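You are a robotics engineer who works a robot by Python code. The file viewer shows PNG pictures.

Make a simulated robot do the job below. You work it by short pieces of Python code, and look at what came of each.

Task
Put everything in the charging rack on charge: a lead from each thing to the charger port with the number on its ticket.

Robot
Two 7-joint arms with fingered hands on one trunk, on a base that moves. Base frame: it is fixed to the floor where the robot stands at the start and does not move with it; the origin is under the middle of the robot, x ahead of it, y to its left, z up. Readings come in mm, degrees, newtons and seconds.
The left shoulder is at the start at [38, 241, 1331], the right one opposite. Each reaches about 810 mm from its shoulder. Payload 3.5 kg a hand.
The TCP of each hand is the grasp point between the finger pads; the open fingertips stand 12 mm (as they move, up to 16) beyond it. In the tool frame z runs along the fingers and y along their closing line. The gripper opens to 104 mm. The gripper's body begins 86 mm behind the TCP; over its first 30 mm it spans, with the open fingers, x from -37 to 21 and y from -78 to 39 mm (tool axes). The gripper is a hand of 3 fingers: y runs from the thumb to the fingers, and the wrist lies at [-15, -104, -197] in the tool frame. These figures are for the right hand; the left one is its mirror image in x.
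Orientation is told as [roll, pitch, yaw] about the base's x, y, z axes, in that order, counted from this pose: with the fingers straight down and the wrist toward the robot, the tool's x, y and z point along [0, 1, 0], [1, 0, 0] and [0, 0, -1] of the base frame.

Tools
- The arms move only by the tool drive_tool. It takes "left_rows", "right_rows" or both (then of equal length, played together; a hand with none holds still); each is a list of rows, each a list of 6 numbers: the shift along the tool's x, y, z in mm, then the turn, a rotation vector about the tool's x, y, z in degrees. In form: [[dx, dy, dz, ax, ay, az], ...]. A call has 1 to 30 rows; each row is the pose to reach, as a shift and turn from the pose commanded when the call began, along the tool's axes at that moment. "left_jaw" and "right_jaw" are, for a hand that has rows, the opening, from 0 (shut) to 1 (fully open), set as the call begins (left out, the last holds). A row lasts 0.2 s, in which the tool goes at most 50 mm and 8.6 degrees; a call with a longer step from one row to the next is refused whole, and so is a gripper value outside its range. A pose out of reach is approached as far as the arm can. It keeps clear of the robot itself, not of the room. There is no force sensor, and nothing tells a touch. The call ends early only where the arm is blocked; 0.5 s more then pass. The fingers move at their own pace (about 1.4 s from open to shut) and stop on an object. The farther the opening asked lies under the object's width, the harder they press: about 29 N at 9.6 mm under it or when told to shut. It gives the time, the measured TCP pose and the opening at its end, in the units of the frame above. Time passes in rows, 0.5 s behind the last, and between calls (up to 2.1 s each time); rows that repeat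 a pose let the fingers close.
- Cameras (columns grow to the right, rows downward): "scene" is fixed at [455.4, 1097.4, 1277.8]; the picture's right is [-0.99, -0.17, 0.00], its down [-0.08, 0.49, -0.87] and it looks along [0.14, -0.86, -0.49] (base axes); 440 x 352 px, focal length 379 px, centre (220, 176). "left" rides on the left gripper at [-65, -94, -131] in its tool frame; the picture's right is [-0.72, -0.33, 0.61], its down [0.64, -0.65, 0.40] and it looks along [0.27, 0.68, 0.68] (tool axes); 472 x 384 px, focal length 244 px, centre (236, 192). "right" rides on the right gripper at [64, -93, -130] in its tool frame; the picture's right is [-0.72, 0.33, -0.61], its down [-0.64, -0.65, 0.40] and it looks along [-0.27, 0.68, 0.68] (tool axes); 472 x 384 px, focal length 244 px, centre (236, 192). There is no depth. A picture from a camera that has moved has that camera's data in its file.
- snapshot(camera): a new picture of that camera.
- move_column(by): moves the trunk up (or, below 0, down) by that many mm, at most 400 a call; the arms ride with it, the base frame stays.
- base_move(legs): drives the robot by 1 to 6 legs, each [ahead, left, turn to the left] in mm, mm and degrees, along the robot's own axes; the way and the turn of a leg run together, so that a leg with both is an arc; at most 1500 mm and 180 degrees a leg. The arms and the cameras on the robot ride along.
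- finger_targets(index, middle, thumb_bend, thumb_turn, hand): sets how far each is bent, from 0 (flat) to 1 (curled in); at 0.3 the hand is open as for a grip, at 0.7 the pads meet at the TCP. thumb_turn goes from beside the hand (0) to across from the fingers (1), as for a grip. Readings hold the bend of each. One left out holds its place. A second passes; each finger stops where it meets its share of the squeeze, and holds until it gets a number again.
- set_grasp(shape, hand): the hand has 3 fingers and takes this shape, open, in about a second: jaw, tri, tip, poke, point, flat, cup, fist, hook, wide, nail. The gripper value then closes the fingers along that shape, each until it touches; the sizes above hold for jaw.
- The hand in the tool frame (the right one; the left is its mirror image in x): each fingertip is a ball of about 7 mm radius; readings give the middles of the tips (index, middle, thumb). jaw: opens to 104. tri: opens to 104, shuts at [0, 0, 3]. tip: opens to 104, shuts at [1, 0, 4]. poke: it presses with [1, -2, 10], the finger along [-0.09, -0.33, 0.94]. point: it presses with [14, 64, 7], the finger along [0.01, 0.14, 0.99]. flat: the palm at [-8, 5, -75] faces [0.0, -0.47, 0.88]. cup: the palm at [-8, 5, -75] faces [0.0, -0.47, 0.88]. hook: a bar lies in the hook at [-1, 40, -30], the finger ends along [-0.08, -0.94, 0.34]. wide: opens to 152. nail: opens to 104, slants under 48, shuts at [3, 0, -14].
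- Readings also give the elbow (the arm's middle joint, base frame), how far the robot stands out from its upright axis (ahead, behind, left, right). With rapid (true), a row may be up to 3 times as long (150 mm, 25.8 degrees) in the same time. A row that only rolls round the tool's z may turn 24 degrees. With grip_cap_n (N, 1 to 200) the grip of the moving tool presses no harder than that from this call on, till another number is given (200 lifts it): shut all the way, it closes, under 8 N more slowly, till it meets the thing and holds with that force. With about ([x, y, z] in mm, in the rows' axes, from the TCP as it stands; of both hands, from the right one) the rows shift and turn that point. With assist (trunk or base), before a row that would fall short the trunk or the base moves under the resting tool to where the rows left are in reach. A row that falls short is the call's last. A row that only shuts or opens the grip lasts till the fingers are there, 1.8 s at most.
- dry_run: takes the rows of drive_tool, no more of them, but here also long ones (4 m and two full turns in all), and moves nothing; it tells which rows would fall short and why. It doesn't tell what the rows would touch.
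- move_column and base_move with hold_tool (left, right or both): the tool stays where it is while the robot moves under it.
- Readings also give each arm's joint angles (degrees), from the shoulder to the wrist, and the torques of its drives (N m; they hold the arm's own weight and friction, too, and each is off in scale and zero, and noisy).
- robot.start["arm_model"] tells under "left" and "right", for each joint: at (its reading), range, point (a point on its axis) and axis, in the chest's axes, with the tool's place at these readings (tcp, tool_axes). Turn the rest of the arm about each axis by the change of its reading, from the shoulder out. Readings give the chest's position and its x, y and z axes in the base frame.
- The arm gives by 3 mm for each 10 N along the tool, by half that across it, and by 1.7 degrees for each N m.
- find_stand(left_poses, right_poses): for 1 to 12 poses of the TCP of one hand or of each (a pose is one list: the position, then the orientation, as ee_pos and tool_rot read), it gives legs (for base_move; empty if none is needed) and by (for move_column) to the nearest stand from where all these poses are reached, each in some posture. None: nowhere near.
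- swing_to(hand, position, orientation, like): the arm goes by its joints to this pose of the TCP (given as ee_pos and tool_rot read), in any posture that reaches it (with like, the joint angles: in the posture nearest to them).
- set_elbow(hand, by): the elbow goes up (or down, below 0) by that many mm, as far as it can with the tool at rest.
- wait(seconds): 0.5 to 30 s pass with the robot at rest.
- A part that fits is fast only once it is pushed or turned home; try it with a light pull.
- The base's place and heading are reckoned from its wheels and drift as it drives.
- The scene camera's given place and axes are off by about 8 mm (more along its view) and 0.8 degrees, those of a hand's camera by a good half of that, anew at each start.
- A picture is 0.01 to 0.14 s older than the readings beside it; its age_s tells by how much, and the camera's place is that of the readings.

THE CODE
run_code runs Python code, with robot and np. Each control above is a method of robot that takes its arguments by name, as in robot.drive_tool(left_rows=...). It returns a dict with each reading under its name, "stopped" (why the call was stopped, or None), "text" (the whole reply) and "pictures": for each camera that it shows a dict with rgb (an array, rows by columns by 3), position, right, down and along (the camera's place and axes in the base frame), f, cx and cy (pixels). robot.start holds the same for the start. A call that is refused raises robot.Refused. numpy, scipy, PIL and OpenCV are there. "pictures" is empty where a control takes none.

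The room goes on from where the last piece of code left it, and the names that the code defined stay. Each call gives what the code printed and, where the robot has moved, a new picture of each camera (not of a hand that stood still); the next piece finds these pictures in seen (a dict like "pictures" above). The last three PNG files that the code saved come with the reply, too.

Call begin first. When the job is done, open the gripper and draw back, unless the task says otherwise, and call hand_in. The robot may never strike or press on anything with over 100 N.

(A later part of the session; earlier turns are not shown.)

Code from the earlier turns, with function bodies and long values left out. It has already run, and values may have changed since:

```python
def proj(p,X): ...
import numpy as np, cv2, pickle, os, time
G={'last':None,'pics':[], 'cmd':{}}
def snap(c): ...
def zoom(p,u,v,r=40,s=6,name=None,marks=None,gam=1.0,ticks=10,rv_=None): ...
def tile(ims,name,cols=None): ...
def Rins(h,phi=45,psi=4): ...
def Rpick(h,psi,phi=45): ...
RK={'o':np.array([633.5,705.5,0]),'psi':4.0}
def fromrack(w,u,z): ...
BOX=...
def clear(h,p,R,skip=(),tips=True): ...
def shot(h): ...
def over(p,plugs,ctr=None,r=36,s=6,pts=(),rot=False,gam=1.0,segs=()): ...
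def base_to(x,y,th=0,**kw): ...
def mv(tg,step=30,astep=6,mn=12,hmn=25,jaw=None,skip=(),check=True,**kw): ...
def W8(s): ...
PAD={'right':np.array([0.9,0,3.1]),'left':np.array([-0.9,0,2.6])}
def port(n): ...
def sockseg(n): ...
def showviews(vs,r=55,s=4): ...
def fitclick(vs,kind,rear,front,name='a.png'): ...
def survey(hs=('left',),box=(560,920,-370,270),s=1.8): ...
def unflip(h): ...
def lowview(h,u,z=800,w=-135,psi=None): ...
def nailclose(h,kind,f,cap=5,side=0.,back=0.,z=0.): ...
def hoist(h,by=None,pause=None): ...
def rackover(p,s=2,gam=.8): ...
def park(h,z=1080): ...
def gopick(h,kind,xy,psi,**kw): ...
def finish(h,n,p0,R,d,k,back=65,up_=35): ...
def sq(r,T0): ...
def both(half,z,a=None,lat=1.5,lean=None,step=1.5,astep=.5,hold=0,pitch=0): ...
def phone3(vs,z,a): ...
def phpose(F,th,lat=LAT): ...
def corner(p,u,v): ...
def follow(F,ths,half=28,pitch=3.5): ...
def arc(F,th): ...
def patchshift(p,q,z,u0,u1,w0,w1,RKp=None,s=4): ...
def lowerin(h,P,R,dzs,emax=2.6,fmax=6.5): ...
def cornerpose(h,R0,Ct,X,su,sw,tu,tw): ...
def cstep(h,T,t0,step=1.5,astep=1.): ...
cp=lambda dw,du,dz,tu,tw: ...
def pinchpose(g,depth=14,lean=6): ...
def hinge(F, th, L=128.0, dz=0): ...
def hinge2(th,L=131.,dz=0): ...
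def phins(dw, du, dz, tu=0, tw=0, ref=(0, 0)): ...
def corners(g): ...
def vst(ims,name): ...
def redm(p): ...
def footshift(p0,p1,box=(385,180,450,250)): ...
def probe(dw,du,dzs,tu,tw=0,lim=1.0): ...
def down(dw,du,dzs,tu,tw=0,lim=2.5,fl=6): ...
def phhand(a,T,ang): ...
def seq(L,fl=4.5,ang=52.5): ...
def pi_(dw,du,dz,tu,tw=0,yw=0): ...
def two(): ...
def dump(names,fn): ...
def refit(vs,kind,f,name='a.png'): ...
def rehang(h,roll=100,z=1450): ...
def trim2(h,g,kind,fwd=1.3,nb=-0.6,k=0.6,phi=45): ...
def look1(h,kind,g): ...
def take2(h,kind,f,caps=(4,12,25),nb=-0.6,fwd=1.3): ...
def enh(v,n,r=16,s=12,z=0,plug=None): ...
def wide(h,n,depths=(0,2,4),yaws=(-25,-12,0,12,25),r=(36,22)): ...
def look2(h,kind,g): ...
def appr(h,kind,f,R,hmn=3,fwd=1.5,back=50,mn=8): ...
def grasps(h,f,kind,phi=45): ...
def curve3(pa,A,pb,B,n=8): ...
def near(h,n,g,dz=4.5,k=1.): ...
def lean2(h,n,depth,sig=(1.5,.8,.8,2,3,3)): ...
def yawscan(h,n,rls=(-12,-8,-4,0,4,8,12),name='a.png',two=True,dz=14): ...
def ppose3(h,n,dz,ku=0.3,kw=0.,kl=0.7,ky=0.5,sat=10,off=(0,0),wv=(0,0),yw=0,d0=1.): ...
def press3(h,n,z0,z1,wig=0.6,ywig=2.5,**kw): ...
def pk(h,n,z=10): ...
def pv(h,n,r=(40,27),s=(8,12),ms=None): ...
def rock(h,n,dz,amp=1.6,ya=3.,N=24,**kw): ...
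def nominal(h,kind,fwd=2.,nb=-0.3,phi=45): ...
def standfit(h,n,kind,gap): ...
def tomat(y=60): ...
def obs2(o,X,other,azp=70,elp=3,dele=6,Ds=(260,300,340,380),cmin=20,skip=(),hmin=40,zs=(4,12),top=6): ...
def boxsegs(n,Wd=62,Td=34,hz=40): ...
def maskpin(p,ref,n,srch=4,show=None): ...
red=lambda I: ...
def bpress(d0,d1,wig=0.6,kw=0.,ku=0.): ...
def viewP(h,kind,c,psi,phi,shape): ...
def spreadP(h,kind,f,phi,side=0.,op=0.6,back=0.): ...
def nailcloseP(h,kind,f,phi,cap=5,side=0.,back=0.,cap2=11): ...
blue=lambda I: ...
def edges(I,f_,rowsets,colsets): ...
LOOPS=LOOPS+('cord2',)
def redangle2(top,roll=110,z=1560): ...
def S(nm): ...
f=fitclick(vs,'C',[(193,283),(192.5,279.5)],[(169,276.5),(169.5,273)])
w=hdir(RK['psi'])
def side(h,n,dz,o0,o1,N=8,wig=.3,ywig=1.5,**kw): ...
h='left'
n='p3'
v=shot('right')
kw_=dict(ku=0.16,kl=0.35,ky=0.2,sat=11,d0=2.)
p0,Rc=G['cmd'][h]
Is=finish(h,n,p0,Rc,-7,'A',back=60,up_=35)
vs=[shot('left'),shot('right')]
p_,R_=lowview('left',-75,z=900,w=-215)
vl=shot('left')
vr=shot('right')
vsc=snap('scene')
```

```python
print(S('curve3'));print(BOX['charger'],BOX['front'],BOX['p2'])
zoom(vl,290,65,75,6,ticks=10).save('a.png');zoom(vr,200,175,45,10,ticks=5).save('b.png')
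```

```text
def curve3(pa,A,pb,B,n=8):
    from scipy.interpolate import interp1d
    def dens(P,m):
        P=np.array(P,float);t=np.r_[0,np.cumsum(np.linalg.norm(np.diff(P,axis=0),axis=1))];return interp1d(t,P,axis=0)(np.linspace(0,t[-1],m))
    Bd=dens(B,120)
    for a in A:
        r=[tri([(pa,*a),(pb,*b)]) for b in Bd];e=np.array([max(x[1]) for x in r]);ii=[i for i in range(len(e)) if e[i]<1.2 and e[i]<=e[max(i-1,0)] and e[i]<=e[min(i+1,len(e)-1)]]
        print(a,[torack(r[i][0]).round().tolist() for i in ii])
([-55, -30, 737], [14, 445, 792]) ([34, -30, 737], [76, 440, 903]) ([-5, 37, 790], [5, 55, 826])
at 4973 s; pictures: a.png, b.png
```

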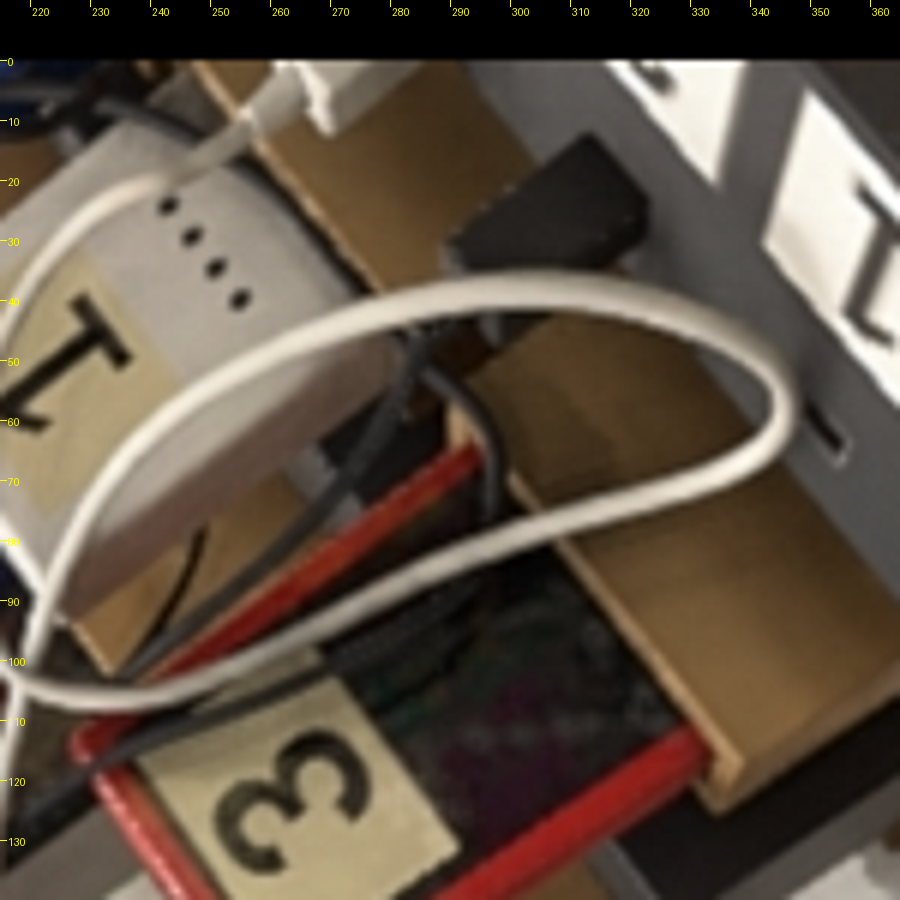

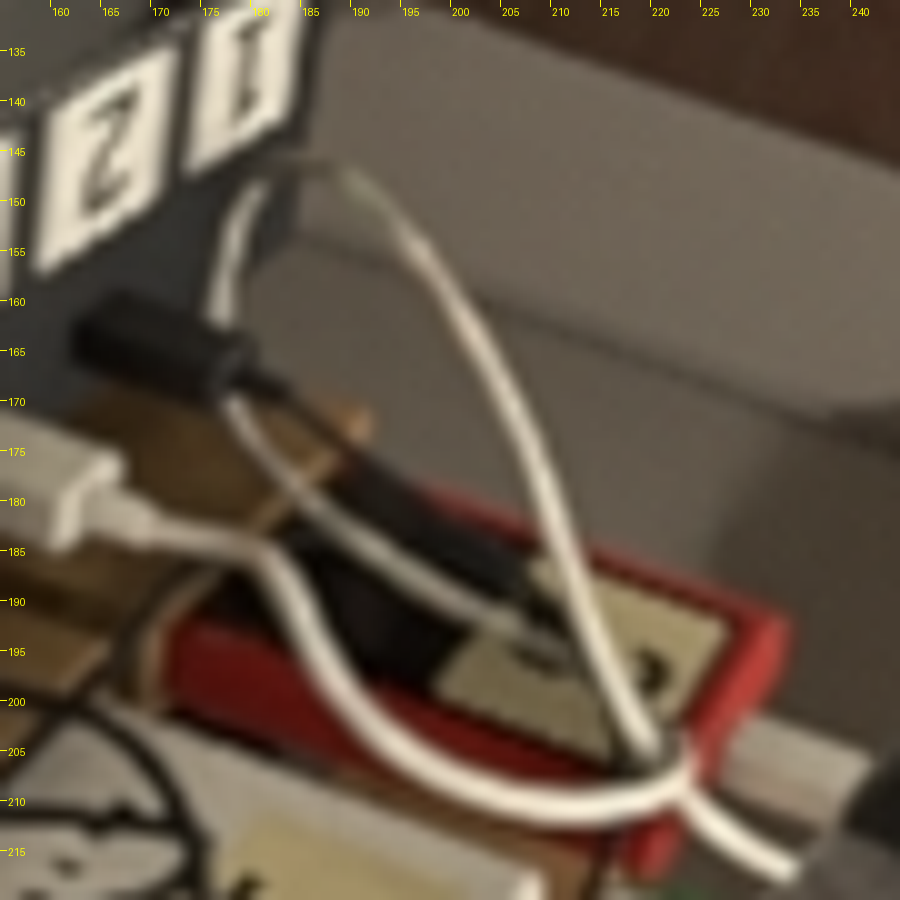

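```python
B1=[(234,217),(222,207),(215,197),(210,180),(203,164),(196,153),(190,147.5),(184,146),(179,151),(177,161),(178,170),(185,179),(197,188),(211,196),(222,204)]
A1=[(221,92),(230,72),(245,57),(275,43),(305,38),(330,43),(345,55),(342,66),(320,74),(290,82),(260,97),(235,106)]
curve3(vl,A1,vr,B1)
```

```text
(221, 92) [[23.0, 62.0, 893.0], [23.0, 61.0, 893.0]]
(230, 72) [[2.0, 60.0, 877.0], [13.0, 67.0, 875.0]]
(245, 57) [[-15.0, 52.0, 861.0], [9.0, 67.0, 856.0]]
(275, 43) [[-28.0, 38.0, 838.0], [5.0, 57.0, 828.0]]
(305, 38) [[-29.0, 25.0, 820.0], [-2.0, 39.0, 809.0]]
(330, 43) [[-22.0, 13.0, 805.0], [-11.0, 18.0, 799.0]]
(345, 55) [[-14.0, 1.0, 799.0], [-4.0, 5.0, 793.0]]
(342, 66) [[-14.0, -5.0, 805.0], [13.0, 4.0, 792.0]]
(320, 74) [[-12.0, 1.0, 821.0], [27.0, 16.0, 806.0]]
(290, 82) [[-5.0, 14.0, 841.0], [30.0, 29.0, 831.0]]
(260, 97) [[15.0, 28.0, 866.0], [34.0, 36.0, 863.0]]
(235, 106) [[34.0, 45.0, 889.0], [34.0, 45.0, 889.0]]
at 4973 s; pictures: none, as the robot has not moved
```

```python
h='left';R=Rins(h,45,RK['psi'])
P=lambda w_,u_,z_: fromrack(w_,u_,z_)-R@PAD[h]
print(clear(h,P(3,-35,801),R,LOOPS),clear(h,P(5,14,801),R,LOOPS))
mv({h:[(P(-30,-60,860),R),(P(2,-38,812),R)]},step=14,mn=3,skip=LOOPS,jaw={h:0.03})
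mv({h:[(P(2,-32,800.5),R),(P(6,14,800.5),R)]},step=4,check=False);W8(1.5);v1=snap('scene')
mv({h:[(P(2,-25,803),R),(P(-25,-60,860),R)]},step=6,check=False);W8(1)
v2=snap('scene');tile([zoom(q,150,275,45,7) for q in (v1,v2)],'a.png');vl=shot('left');rackover(vl,2,.7).save('b.png')
```

```text
(1.4, 'charger', 11) (1.4, 'charger', 11)
at 4987 s; pictures: scene, left, a.png, b.png
```

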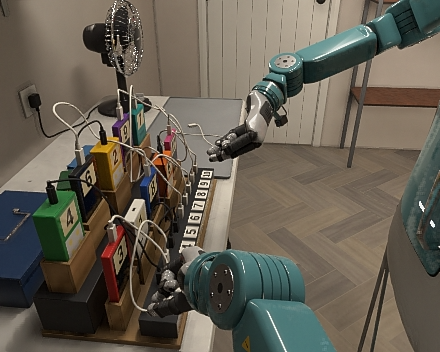

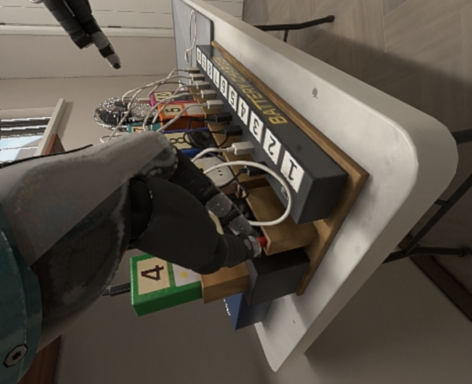

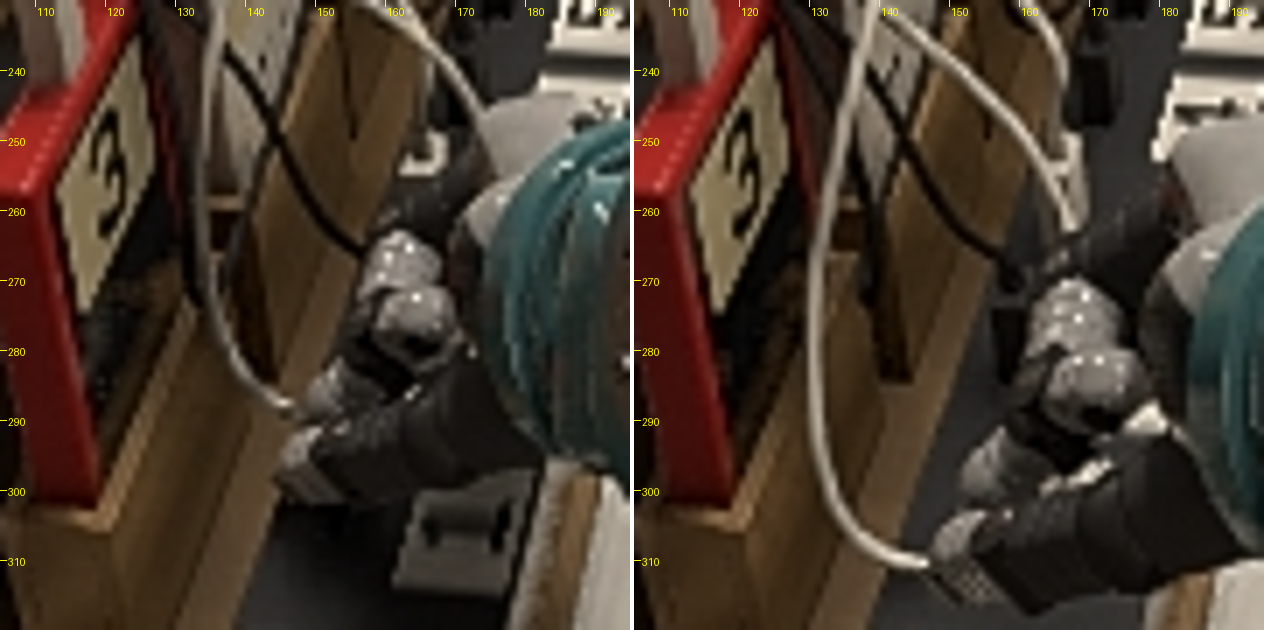

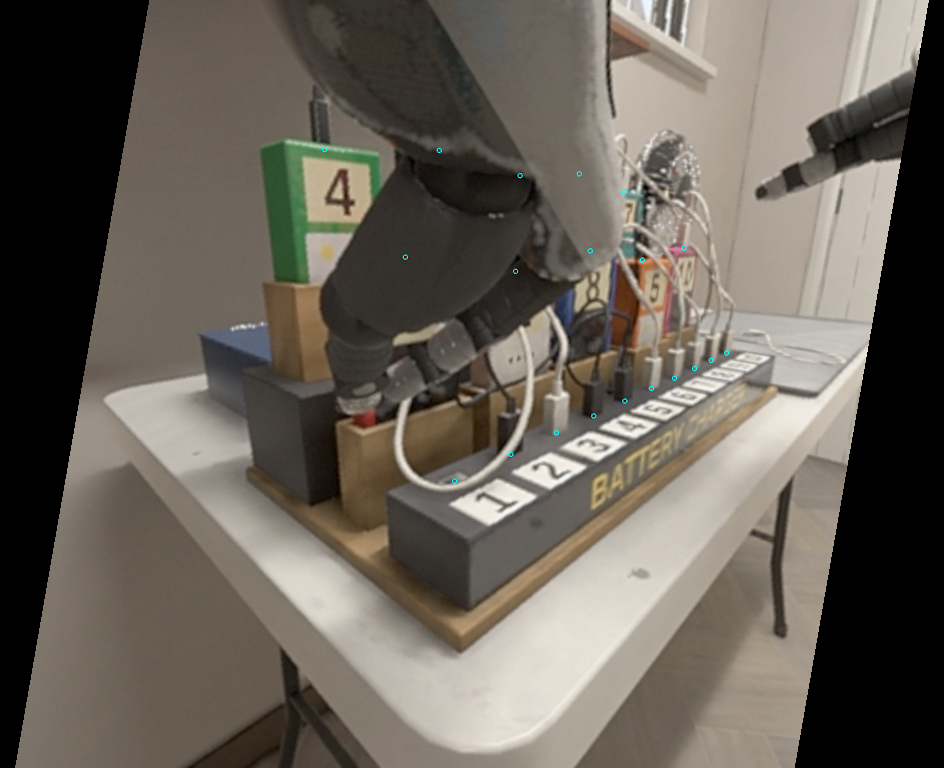

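```python
mv({'left':lowview('left',-60,z=880,w=-215)},step=14,mn=5,skip=LOOPS);W8(.5)
vl=shot('left');vr=shot('right');vsc=snap('scene')
c_=proj(vl,fromrack(0,10,830));zoom(vl,int(c_[0]),max(int(c_[1]),70),70,6,ticks=10).save('a.png');zoom(vr,200,170,45,10,ticks=5).save('b.png');zoom(vsc,150,275,50,8,ticks=5).save('c.png')
```

```text
at 4990 s; pictures: scene, left, a.png, b.png, c.png
```

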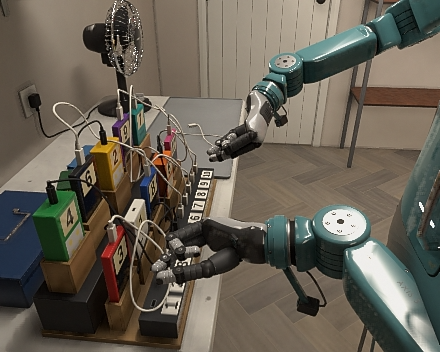

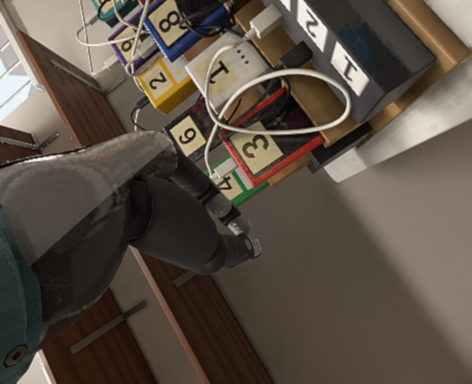

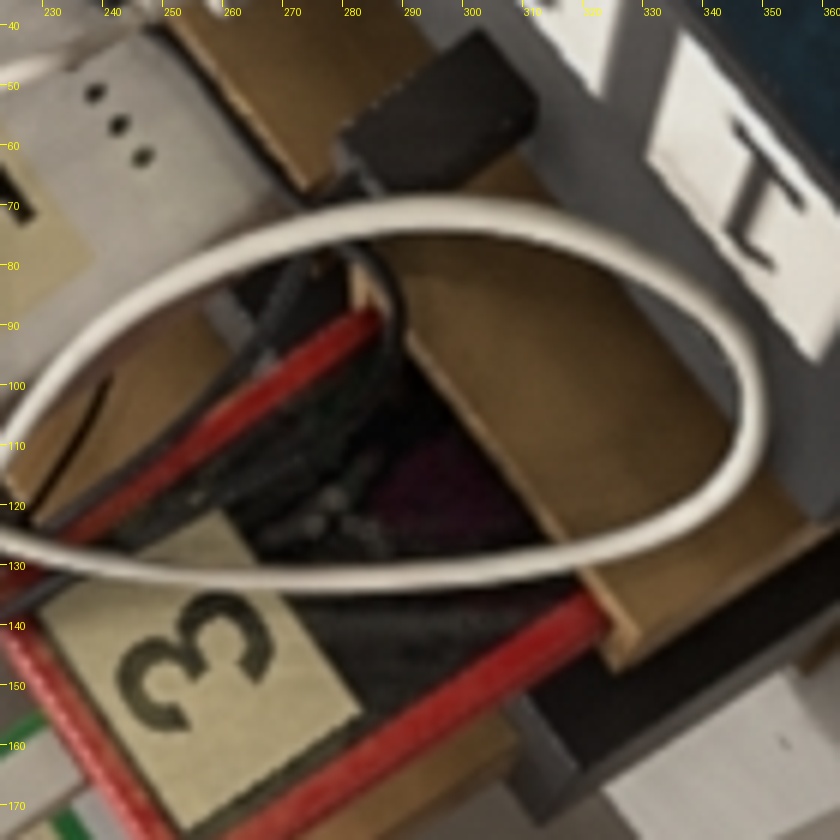

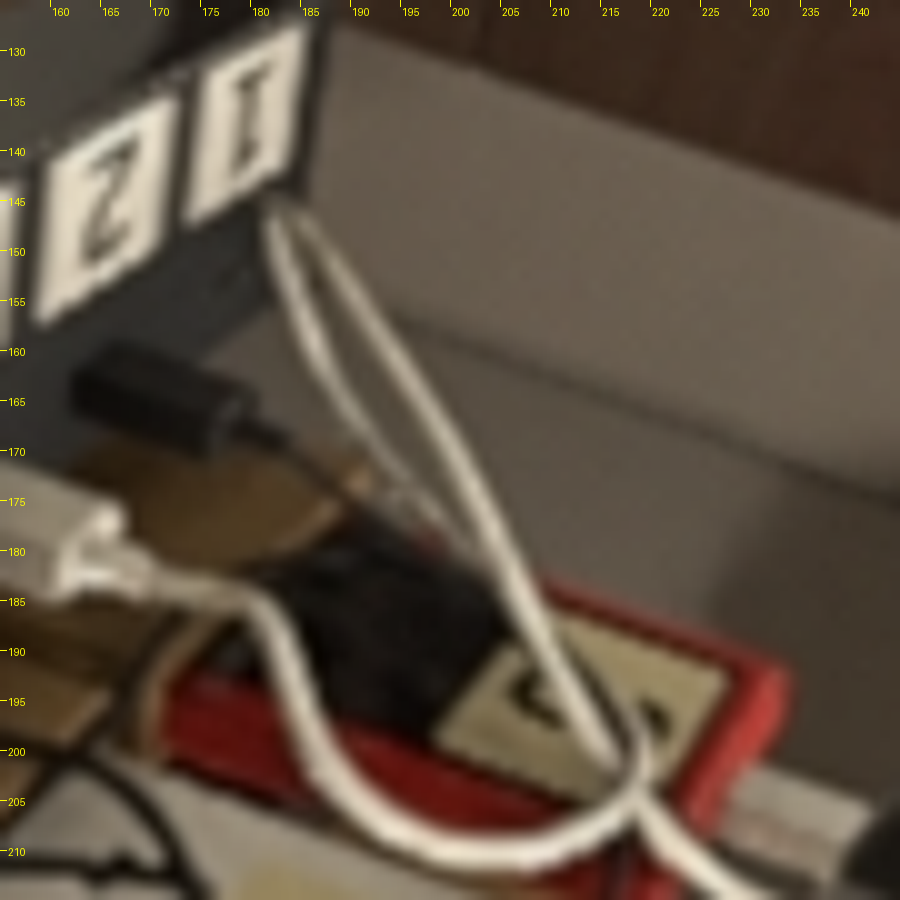

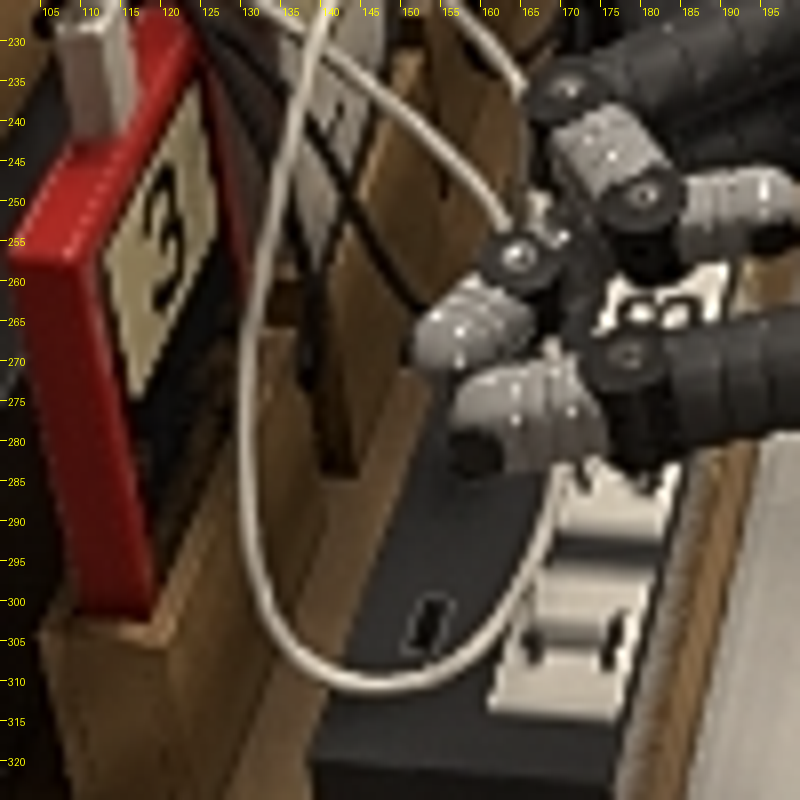

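```python
B1=[(228,215),(219,205),(211,193),(205,180),(199,167),(192,156),(186,147.5),(182.5,145),(183,151),(187,161),(194,172),(202,181),(212,190),(218,199)]
A1=[(226,108),(240,90),(265,76),(295,71),(320,77),(340,88),(349,104),(342,119),(320,129),(285,132),(250,131),(226,126)]
curve3(vl,A1,vr,B1)
```

```text
(226, 108) [[17.0, 55.0, 878.0], [13.0, 53.0, 878.0]]
(240, 90) [[-3.0, 51.0, 859.0], [2.0, 54.0, 858.0]]
(265, 76) [[-17.0, 40.0, 838.0], [-8.0, 45.0, 835.0]]
(295, 71) [[-23.0, 25.0, 818.0], [-15.0, 29.0, 815.0]]
(320, 77) [[-20.0, 10.0, 806.0], [-16.0, 12.0, 803.0]]
(340, 88) [[-14.0, -4.0, 796.0], [-12.0, -4.0, 796.0]]
(349, 104) [[-7.0, -17.0, 795.0], [1.0, -16.0, 792.0]]
(342, 119) [[4.0, -23.0, 803.0], [17.0, -20.0, 799.0]]
(320, 129) [[15.0, -17.0, 820.0], [29.0, -14.0, 815.0]]
(285, 132) [[25.0, 2.0, 844.0], [33.0, 4.0, 843.0]]
(250, 131) [[36.0, 28.0, 871.0], [31.0, 26.0, 871.0]]
(226, 126) [[35.0, 48.0, 889.0], [30.0, 46.0, 888.0]]
at 4990 s; pictures: none, as the robot has not moved
```

```python
R=Rins(h,45,RK['psi'])
mv({h:[(P(-70,-10,850),R),(P(-45,5,806),R)]},step=12,mn=3,skip=LOOPS,jaw={h:0.03})
mv({h:[(P(-10,3,803),R),(P(14,2,801),R)]},step=4,check=False);W8(1);v1=snap('scene');v1l=shot('left')
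tile([zoom(v1,150,285,45,7),over(v1l,[],port('p1')+[0,0,10],r=70,s=4,rot=True,gam=.6,segs=sockseg('p1'))],'a.png')
```

```text
at 4997 s; pictures: scene, left, a.png
```

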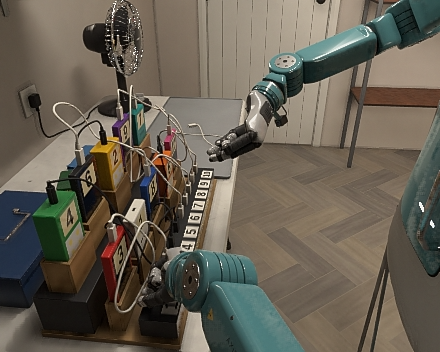

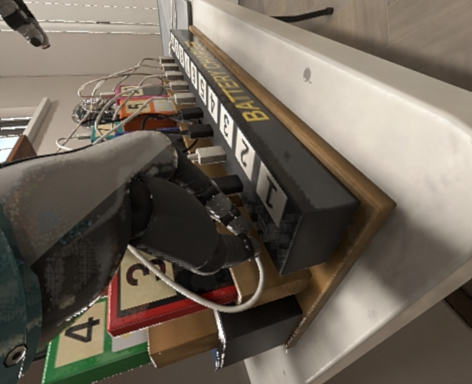

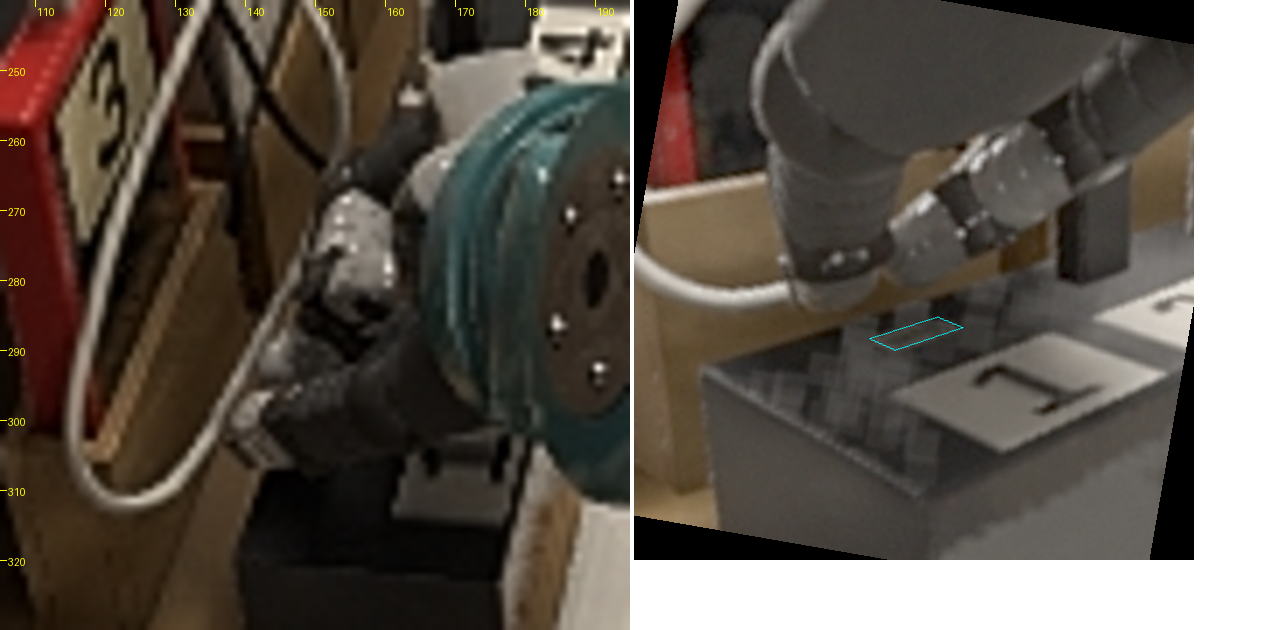

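```python
mv({h:[(P(21,2,797),R)]},step=3,check=False);W8(3)
mv({h:[(P(14,2,802),R),(P(-20,0,806),R),(P(-70,-10,850),R)]},step=5,check=False);W8(1);v1=snap('scene');v1l=shot('left')
tile([zoom(v1,150,285,45,7),over(v1l,[],port('p1')+[0,0,30],r=80,s=4,rot=True,gam=.6,segs=sockseg('p1'))],'a.png')
```

```text
at 5008 s; pictures: scene, left, a.png
```

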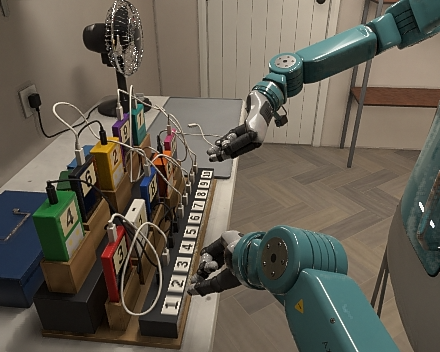

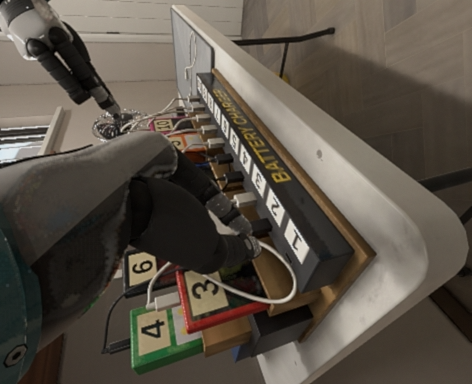

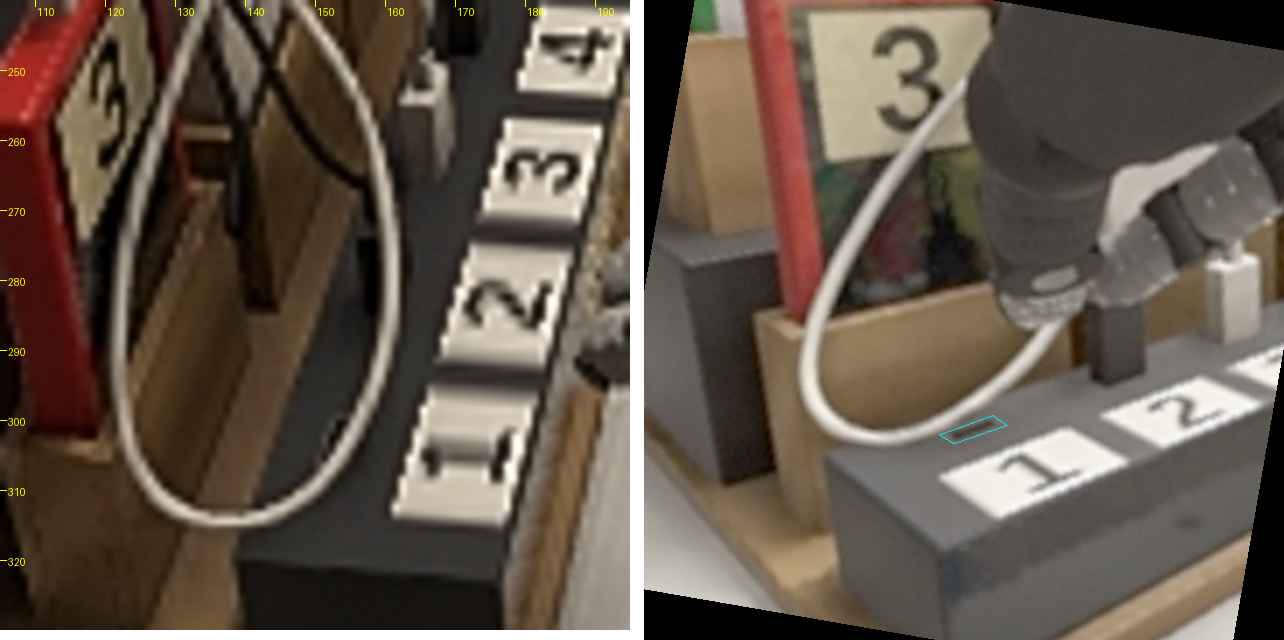

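```python
mv({h:[(P(-30,3,806),R)]},step=12,check=False)
mv({h:[(P(10,0,803),R),(P(23,-2,799),R)]},step=4,check=False);W8(30);v0=snap('scene')
mv({h:[(P(14,0,802),R),(P(-20,0,806),R)]},step=3,check=False);mv({h:(P(-70,-10,850),R)},step=8,check=False);W8(2);v1=snap('scene');v1l=shot('left')
tile([zoom(v0,150,285,45,6),zoom(v1,150,285,45,6),over(v1l,[],port('p1')+[0,0,30],r=70,s=4,rot=True,gam=.6,segs=sockseg('p1'))],'a.png')
```

```text
at 5051 s; pictures: scene, a.png
```

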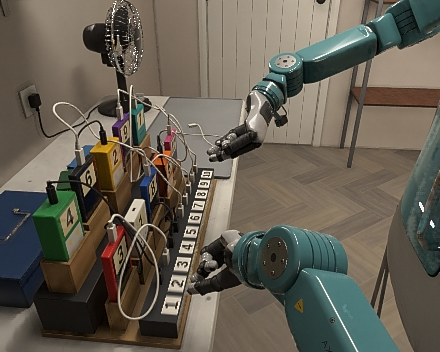

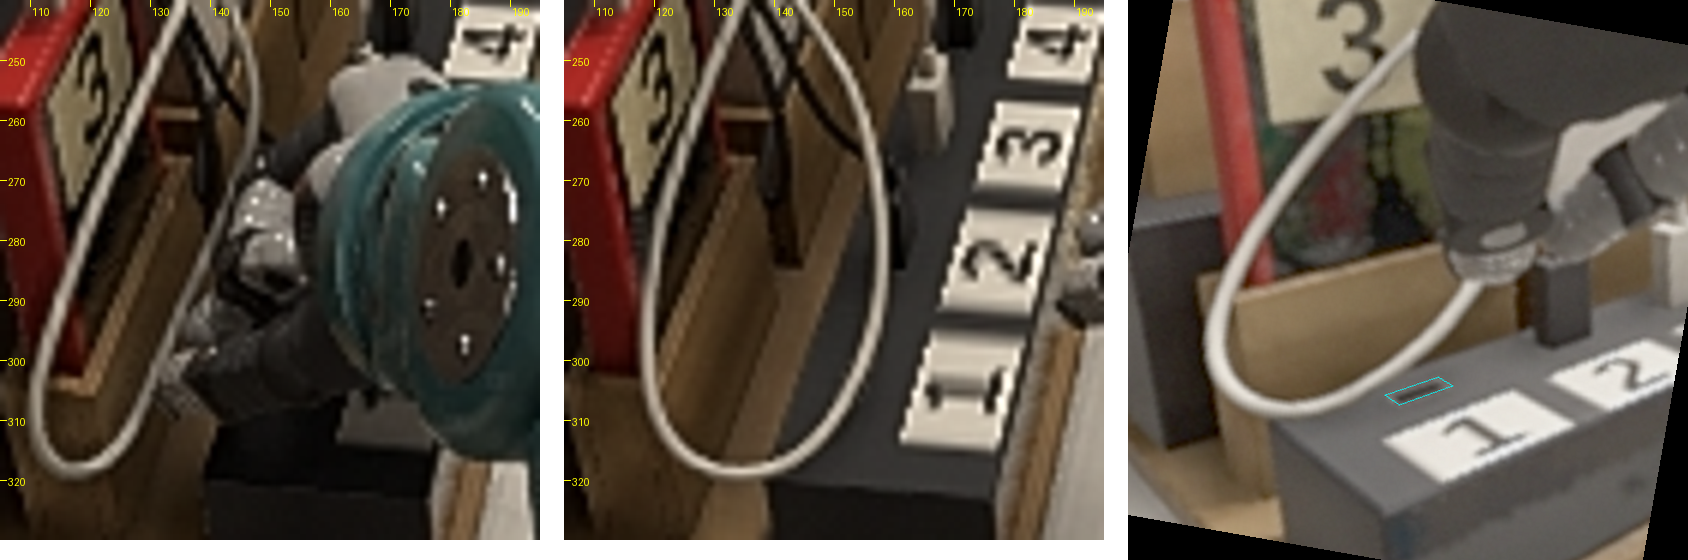

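```python
BOX['p3']=([-5,83,790],[5,101,826]);BOX['d3plug']=([49,8,902],[59,22,942]);BOX['cord3']=([-5,-35,792],[55,92,940]);LOOPS=tuple(LOOPS)+('cord3',)
mv({'left':(fromrack(-110,-20,980),Rins('left',45,RK['psi']))},step=20,skip=LOOPS)
try: tomat(60)
except Exception as e:
    print('exc',e)
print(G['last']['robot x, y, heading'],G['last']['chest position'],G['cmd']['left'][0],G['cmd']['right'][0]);print(S('survey'))
```

```text
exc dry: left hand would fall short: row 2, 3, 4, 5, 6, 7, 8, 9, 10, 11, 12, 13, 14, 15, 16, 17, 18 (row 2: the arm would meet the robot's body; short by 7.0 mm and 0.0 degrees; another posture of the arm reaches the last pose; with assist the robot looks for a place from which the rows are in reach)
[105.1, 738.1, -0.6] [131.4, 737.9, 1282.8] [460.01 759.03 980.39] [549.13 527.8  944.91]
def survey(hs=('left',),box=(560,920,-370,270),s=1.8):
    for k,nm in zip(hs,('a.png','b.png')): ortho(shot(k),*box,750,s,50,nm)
at 5053 s; pictures: scene, left
```

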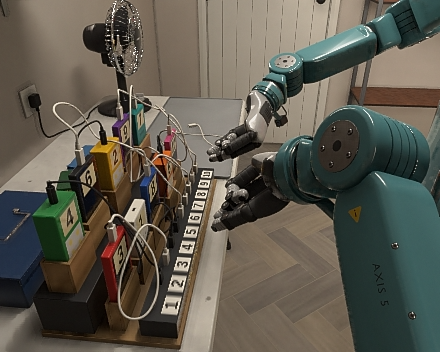

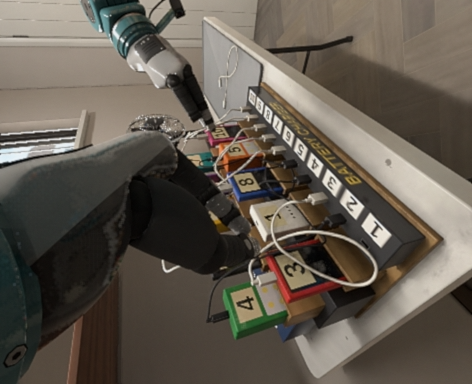

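```python
mv({'left':(fromrack(-50,-90,1040),None)},step=20,skip=LOOPS)
base_to(70,738,hold_tool='both')
tomat(60)
print(G['last']['robot x, y, heading'],G['last']['chest position'],G['cmd']['left'][0],G['cmd']['right'][0])
survey(('left','right'),box=(560,960,-200,250),s=2.2)
```

```text
Traceback (most recent call last):
  File "code726", line 1, in <module>
    mv({'left':(fromrack(-50,-90,1040),None)},step=20,skip=LOOPS)
    ~~^^^^^^^^^^^^^^^^^^^^^^^^^^^^^^^^^^^^^^^^^^^^^^^^^^^^^^^^^^^
Exception: dry: left hand would fall short: row 6 (row 6: joint 4 at its end (1 is at the shoulder); short by 19.0 mm and 0.0 degrees; the last pose is in reach with the trunk moved by 50.0 mm; with assist the robot looks for a place from which the rows are in reach)
at 5053 s; pictures: scene
```

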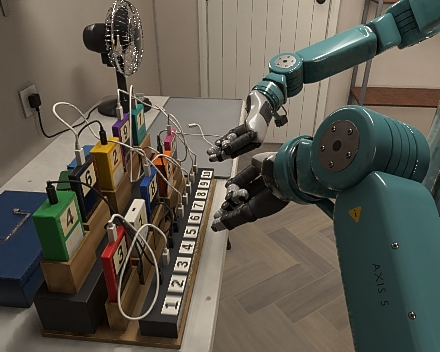

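```python
base_to(55,738,hold_tool='both')
mv({'left':(fromrack(-30,-90,1040),Rins('left',45,0))},step=20,skip=LOOPS)
tomat(60)
print(G['last']['robot x, y, heading'],G['last']['chest position'],G['cmd']['left'][0],G['cmd']['right'][0])
survey(('left','right'),box=(560,960,-200,250),s=2.2)
```

```text
[189.0, 64.3, -0.1] [233.5, 62.7, 1224.6] [ 634.7  322.  1070.1] [ 633.9 -197.8 1071.2]
at 5066 s; pictures: scene, right, left, a.png, b.png
```

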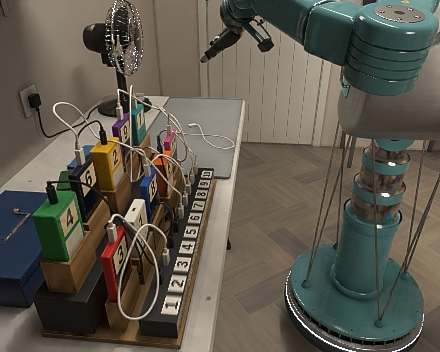

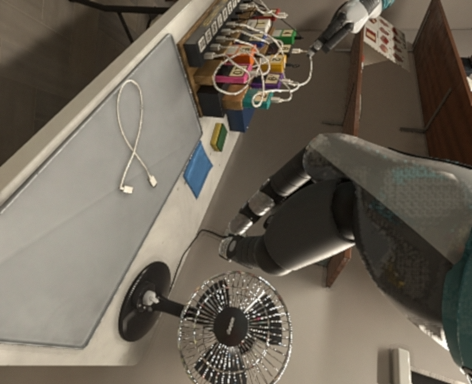

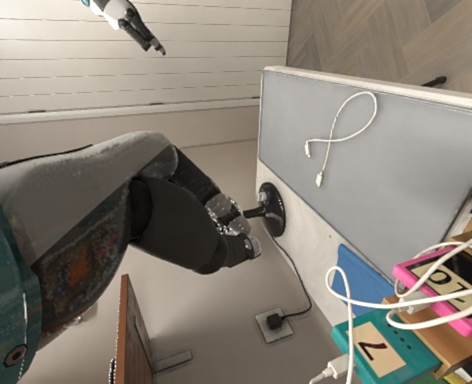

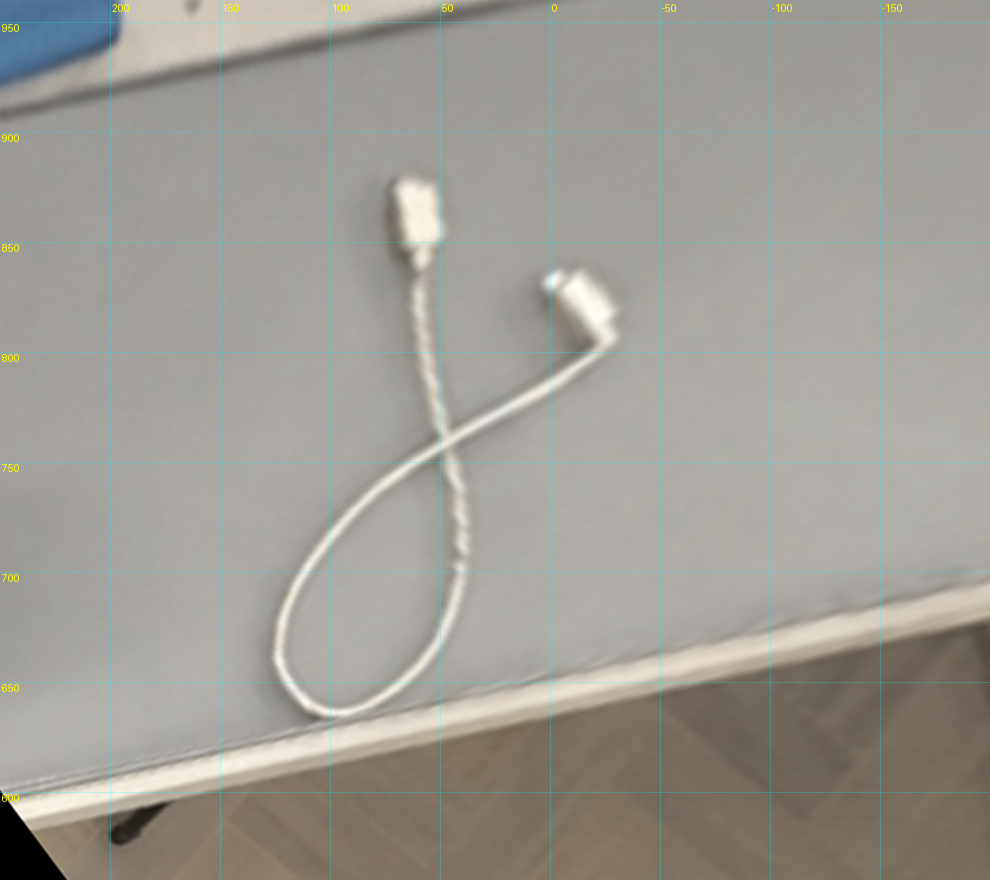

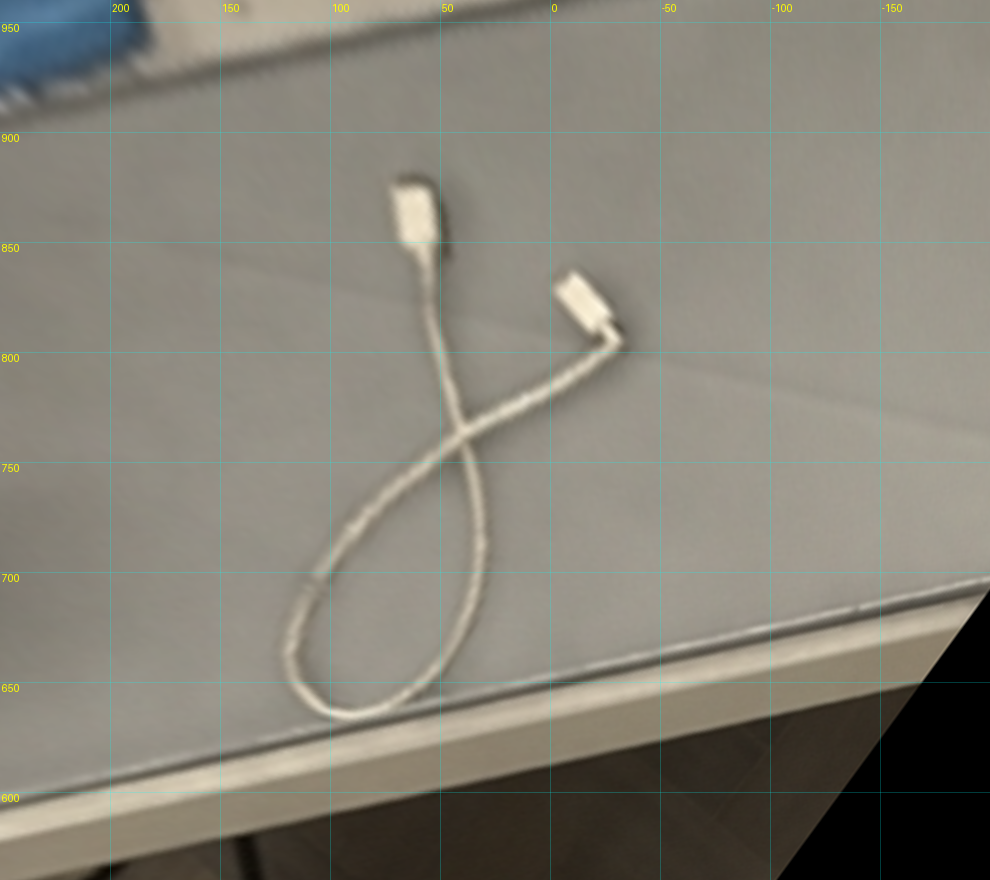

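```python
h='right';o='left'
gopick(h,'C',(823,-15),38);print(G['last']['robot x, y, heading'])
f,v=viewP(h,'C',(823,-15),38,0,'nail');over(v,[('C',f[0],f[1])],r=40,s=7,gam=.7).save('a.png')
```

```text
stand (27, (240, np.float64(125.0), 0), array([ 56,   4, -69,  50,  11, -82, 103]))
Traceback (most recent call last):
  File "code728", line 2, in <module>
    gopick(h,'C',(823,-15),38);print(G['last']['robot x, y, heading'])
    ~~~~~~^^^^^^^^^^^^^^^^^^^^
Exception: dry: right hand would fall short: row 7, 8, 9, 10, 11, 12, 13 (row 7: joint 4 at its end (1 is at the shoulder); short by 7.0 mm and 6.0 degrees; another posture of the arm reaches the last pose; with assist the robot looks for a place from which the rows are in reach)
at 5066 s; pictures: scene
```

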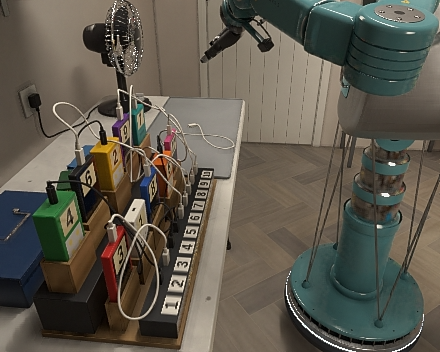

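```python
bb=G['last']['robot x, y, heading']
mv({o:park(o,1130),h:(np.array([bb[0]+560,bb[1]-150,1010]),Rpick(h,38,10))},step=25)
base_to(240,125);unflip(h);print(G['last']['robot x, y, heading'],G['last']['right_joint angles'])
f,v=viewP(h,'C',(823,-15),38,0,'nail');over(v,[('C',f[0],f[1])],r=40,s=7,gam=.7).save('a.png')
```

```text
[240.9, 126.5, 0.1] [46.4, -9.0, -19.5, 98.9, -29.9, -115.5, 57.9]
plug [819.61 -13.52 748.8 ] 39.4 3.02
at 5077 s; pictures: scene, right, left, a.png
```

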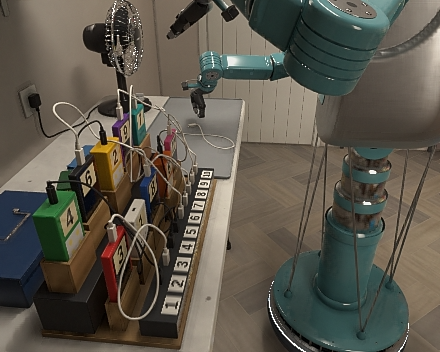

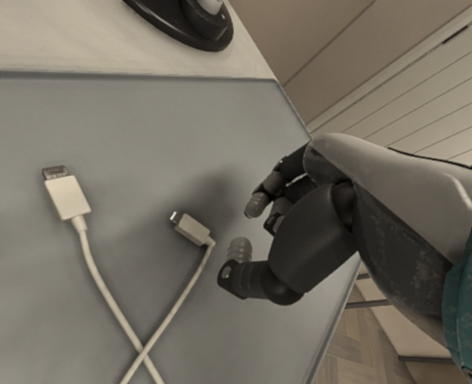

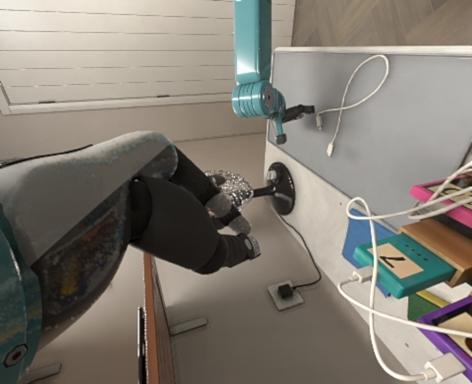

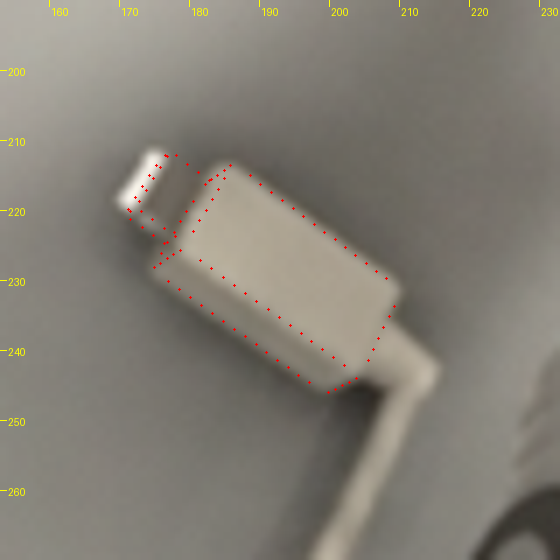

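```python
Is=nailclose(h,'C',f);tile(Is,'a.png');print(G['last']['right_joint angles'])
```

```text
touch -2.3 err [1.  0.4 0.7] F [-1. -1.  4.]
in hand [ 2.6 -0.9 -9.5] [1.   0.02 0.04] 1.97 [[4.3, 10.7, -12.5], [1.8, -13.6, -15.4]]
[45.3, 0.2, -43.5, 59.1, -11.2, -87.4, 87.7]
at 5084 s; pictures: scene, right, a.png
```

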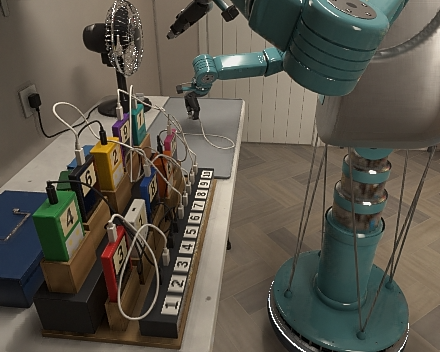

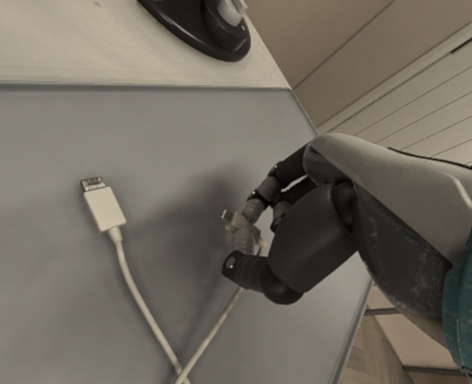

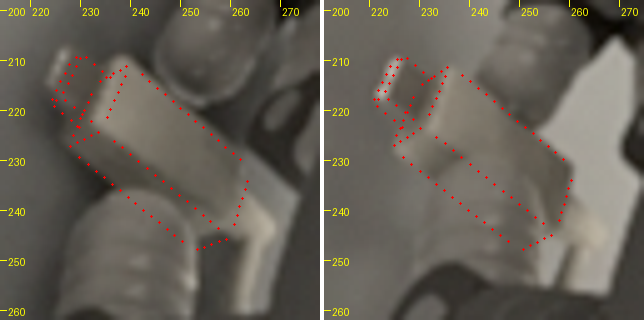

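```python
vs=hoist(h,-20);showviews(vs,r=60,s=5)
```

```text
top open 7.6 [[4.8, 10.1, -13.4], [4.4, -13.0, -14.9]]
at 5116 s; pictures: scene, right, left, a.png
```

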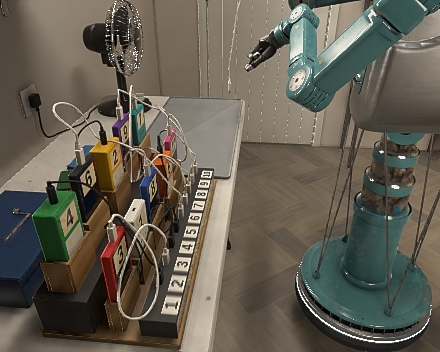

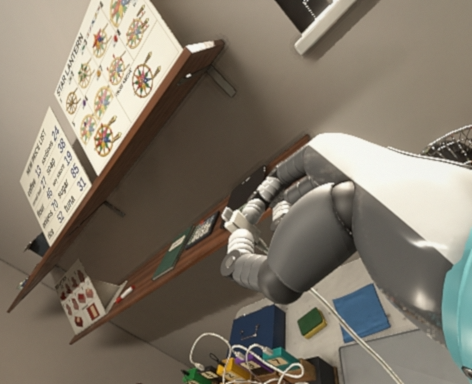

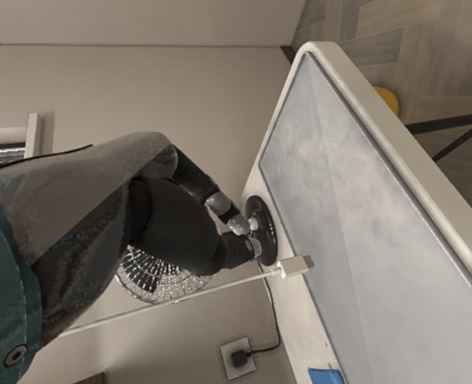

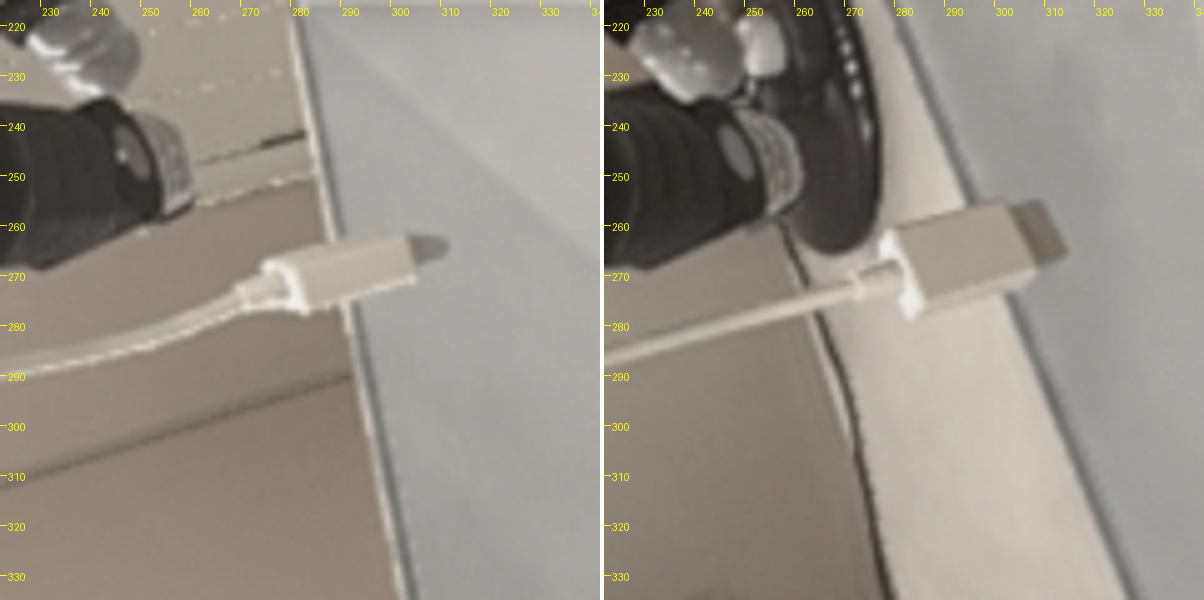

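```python
f=fitclick(vs,'A',[(279,272.5),(281,270)],[(303.5,267),(304.5,263.5)])
L=grasps('left',f,'A')
```

```text
A L 27.0 [0.44, 0.46] [0.85, 0.91] c [689.5  -30.6  895.87] axis [ 0.03 -0.01 -1.  ] az 15 [2.02, 1.78, 1.28, 1.54, 1.85, 2.03] 2.08
1 [ 43.   1. 105.] z [-0.66 -0.19 -0.73] ik 100.0 -3 clr (96.8, 'fan', 8) hh 299
-1 [ 47.  -1. -75.] z [ 0.71  0.17 -0.69] ik 0.0 35 clr (135.4, 'table', 11) hh 332
at 5116 s; pictures: a.png
```

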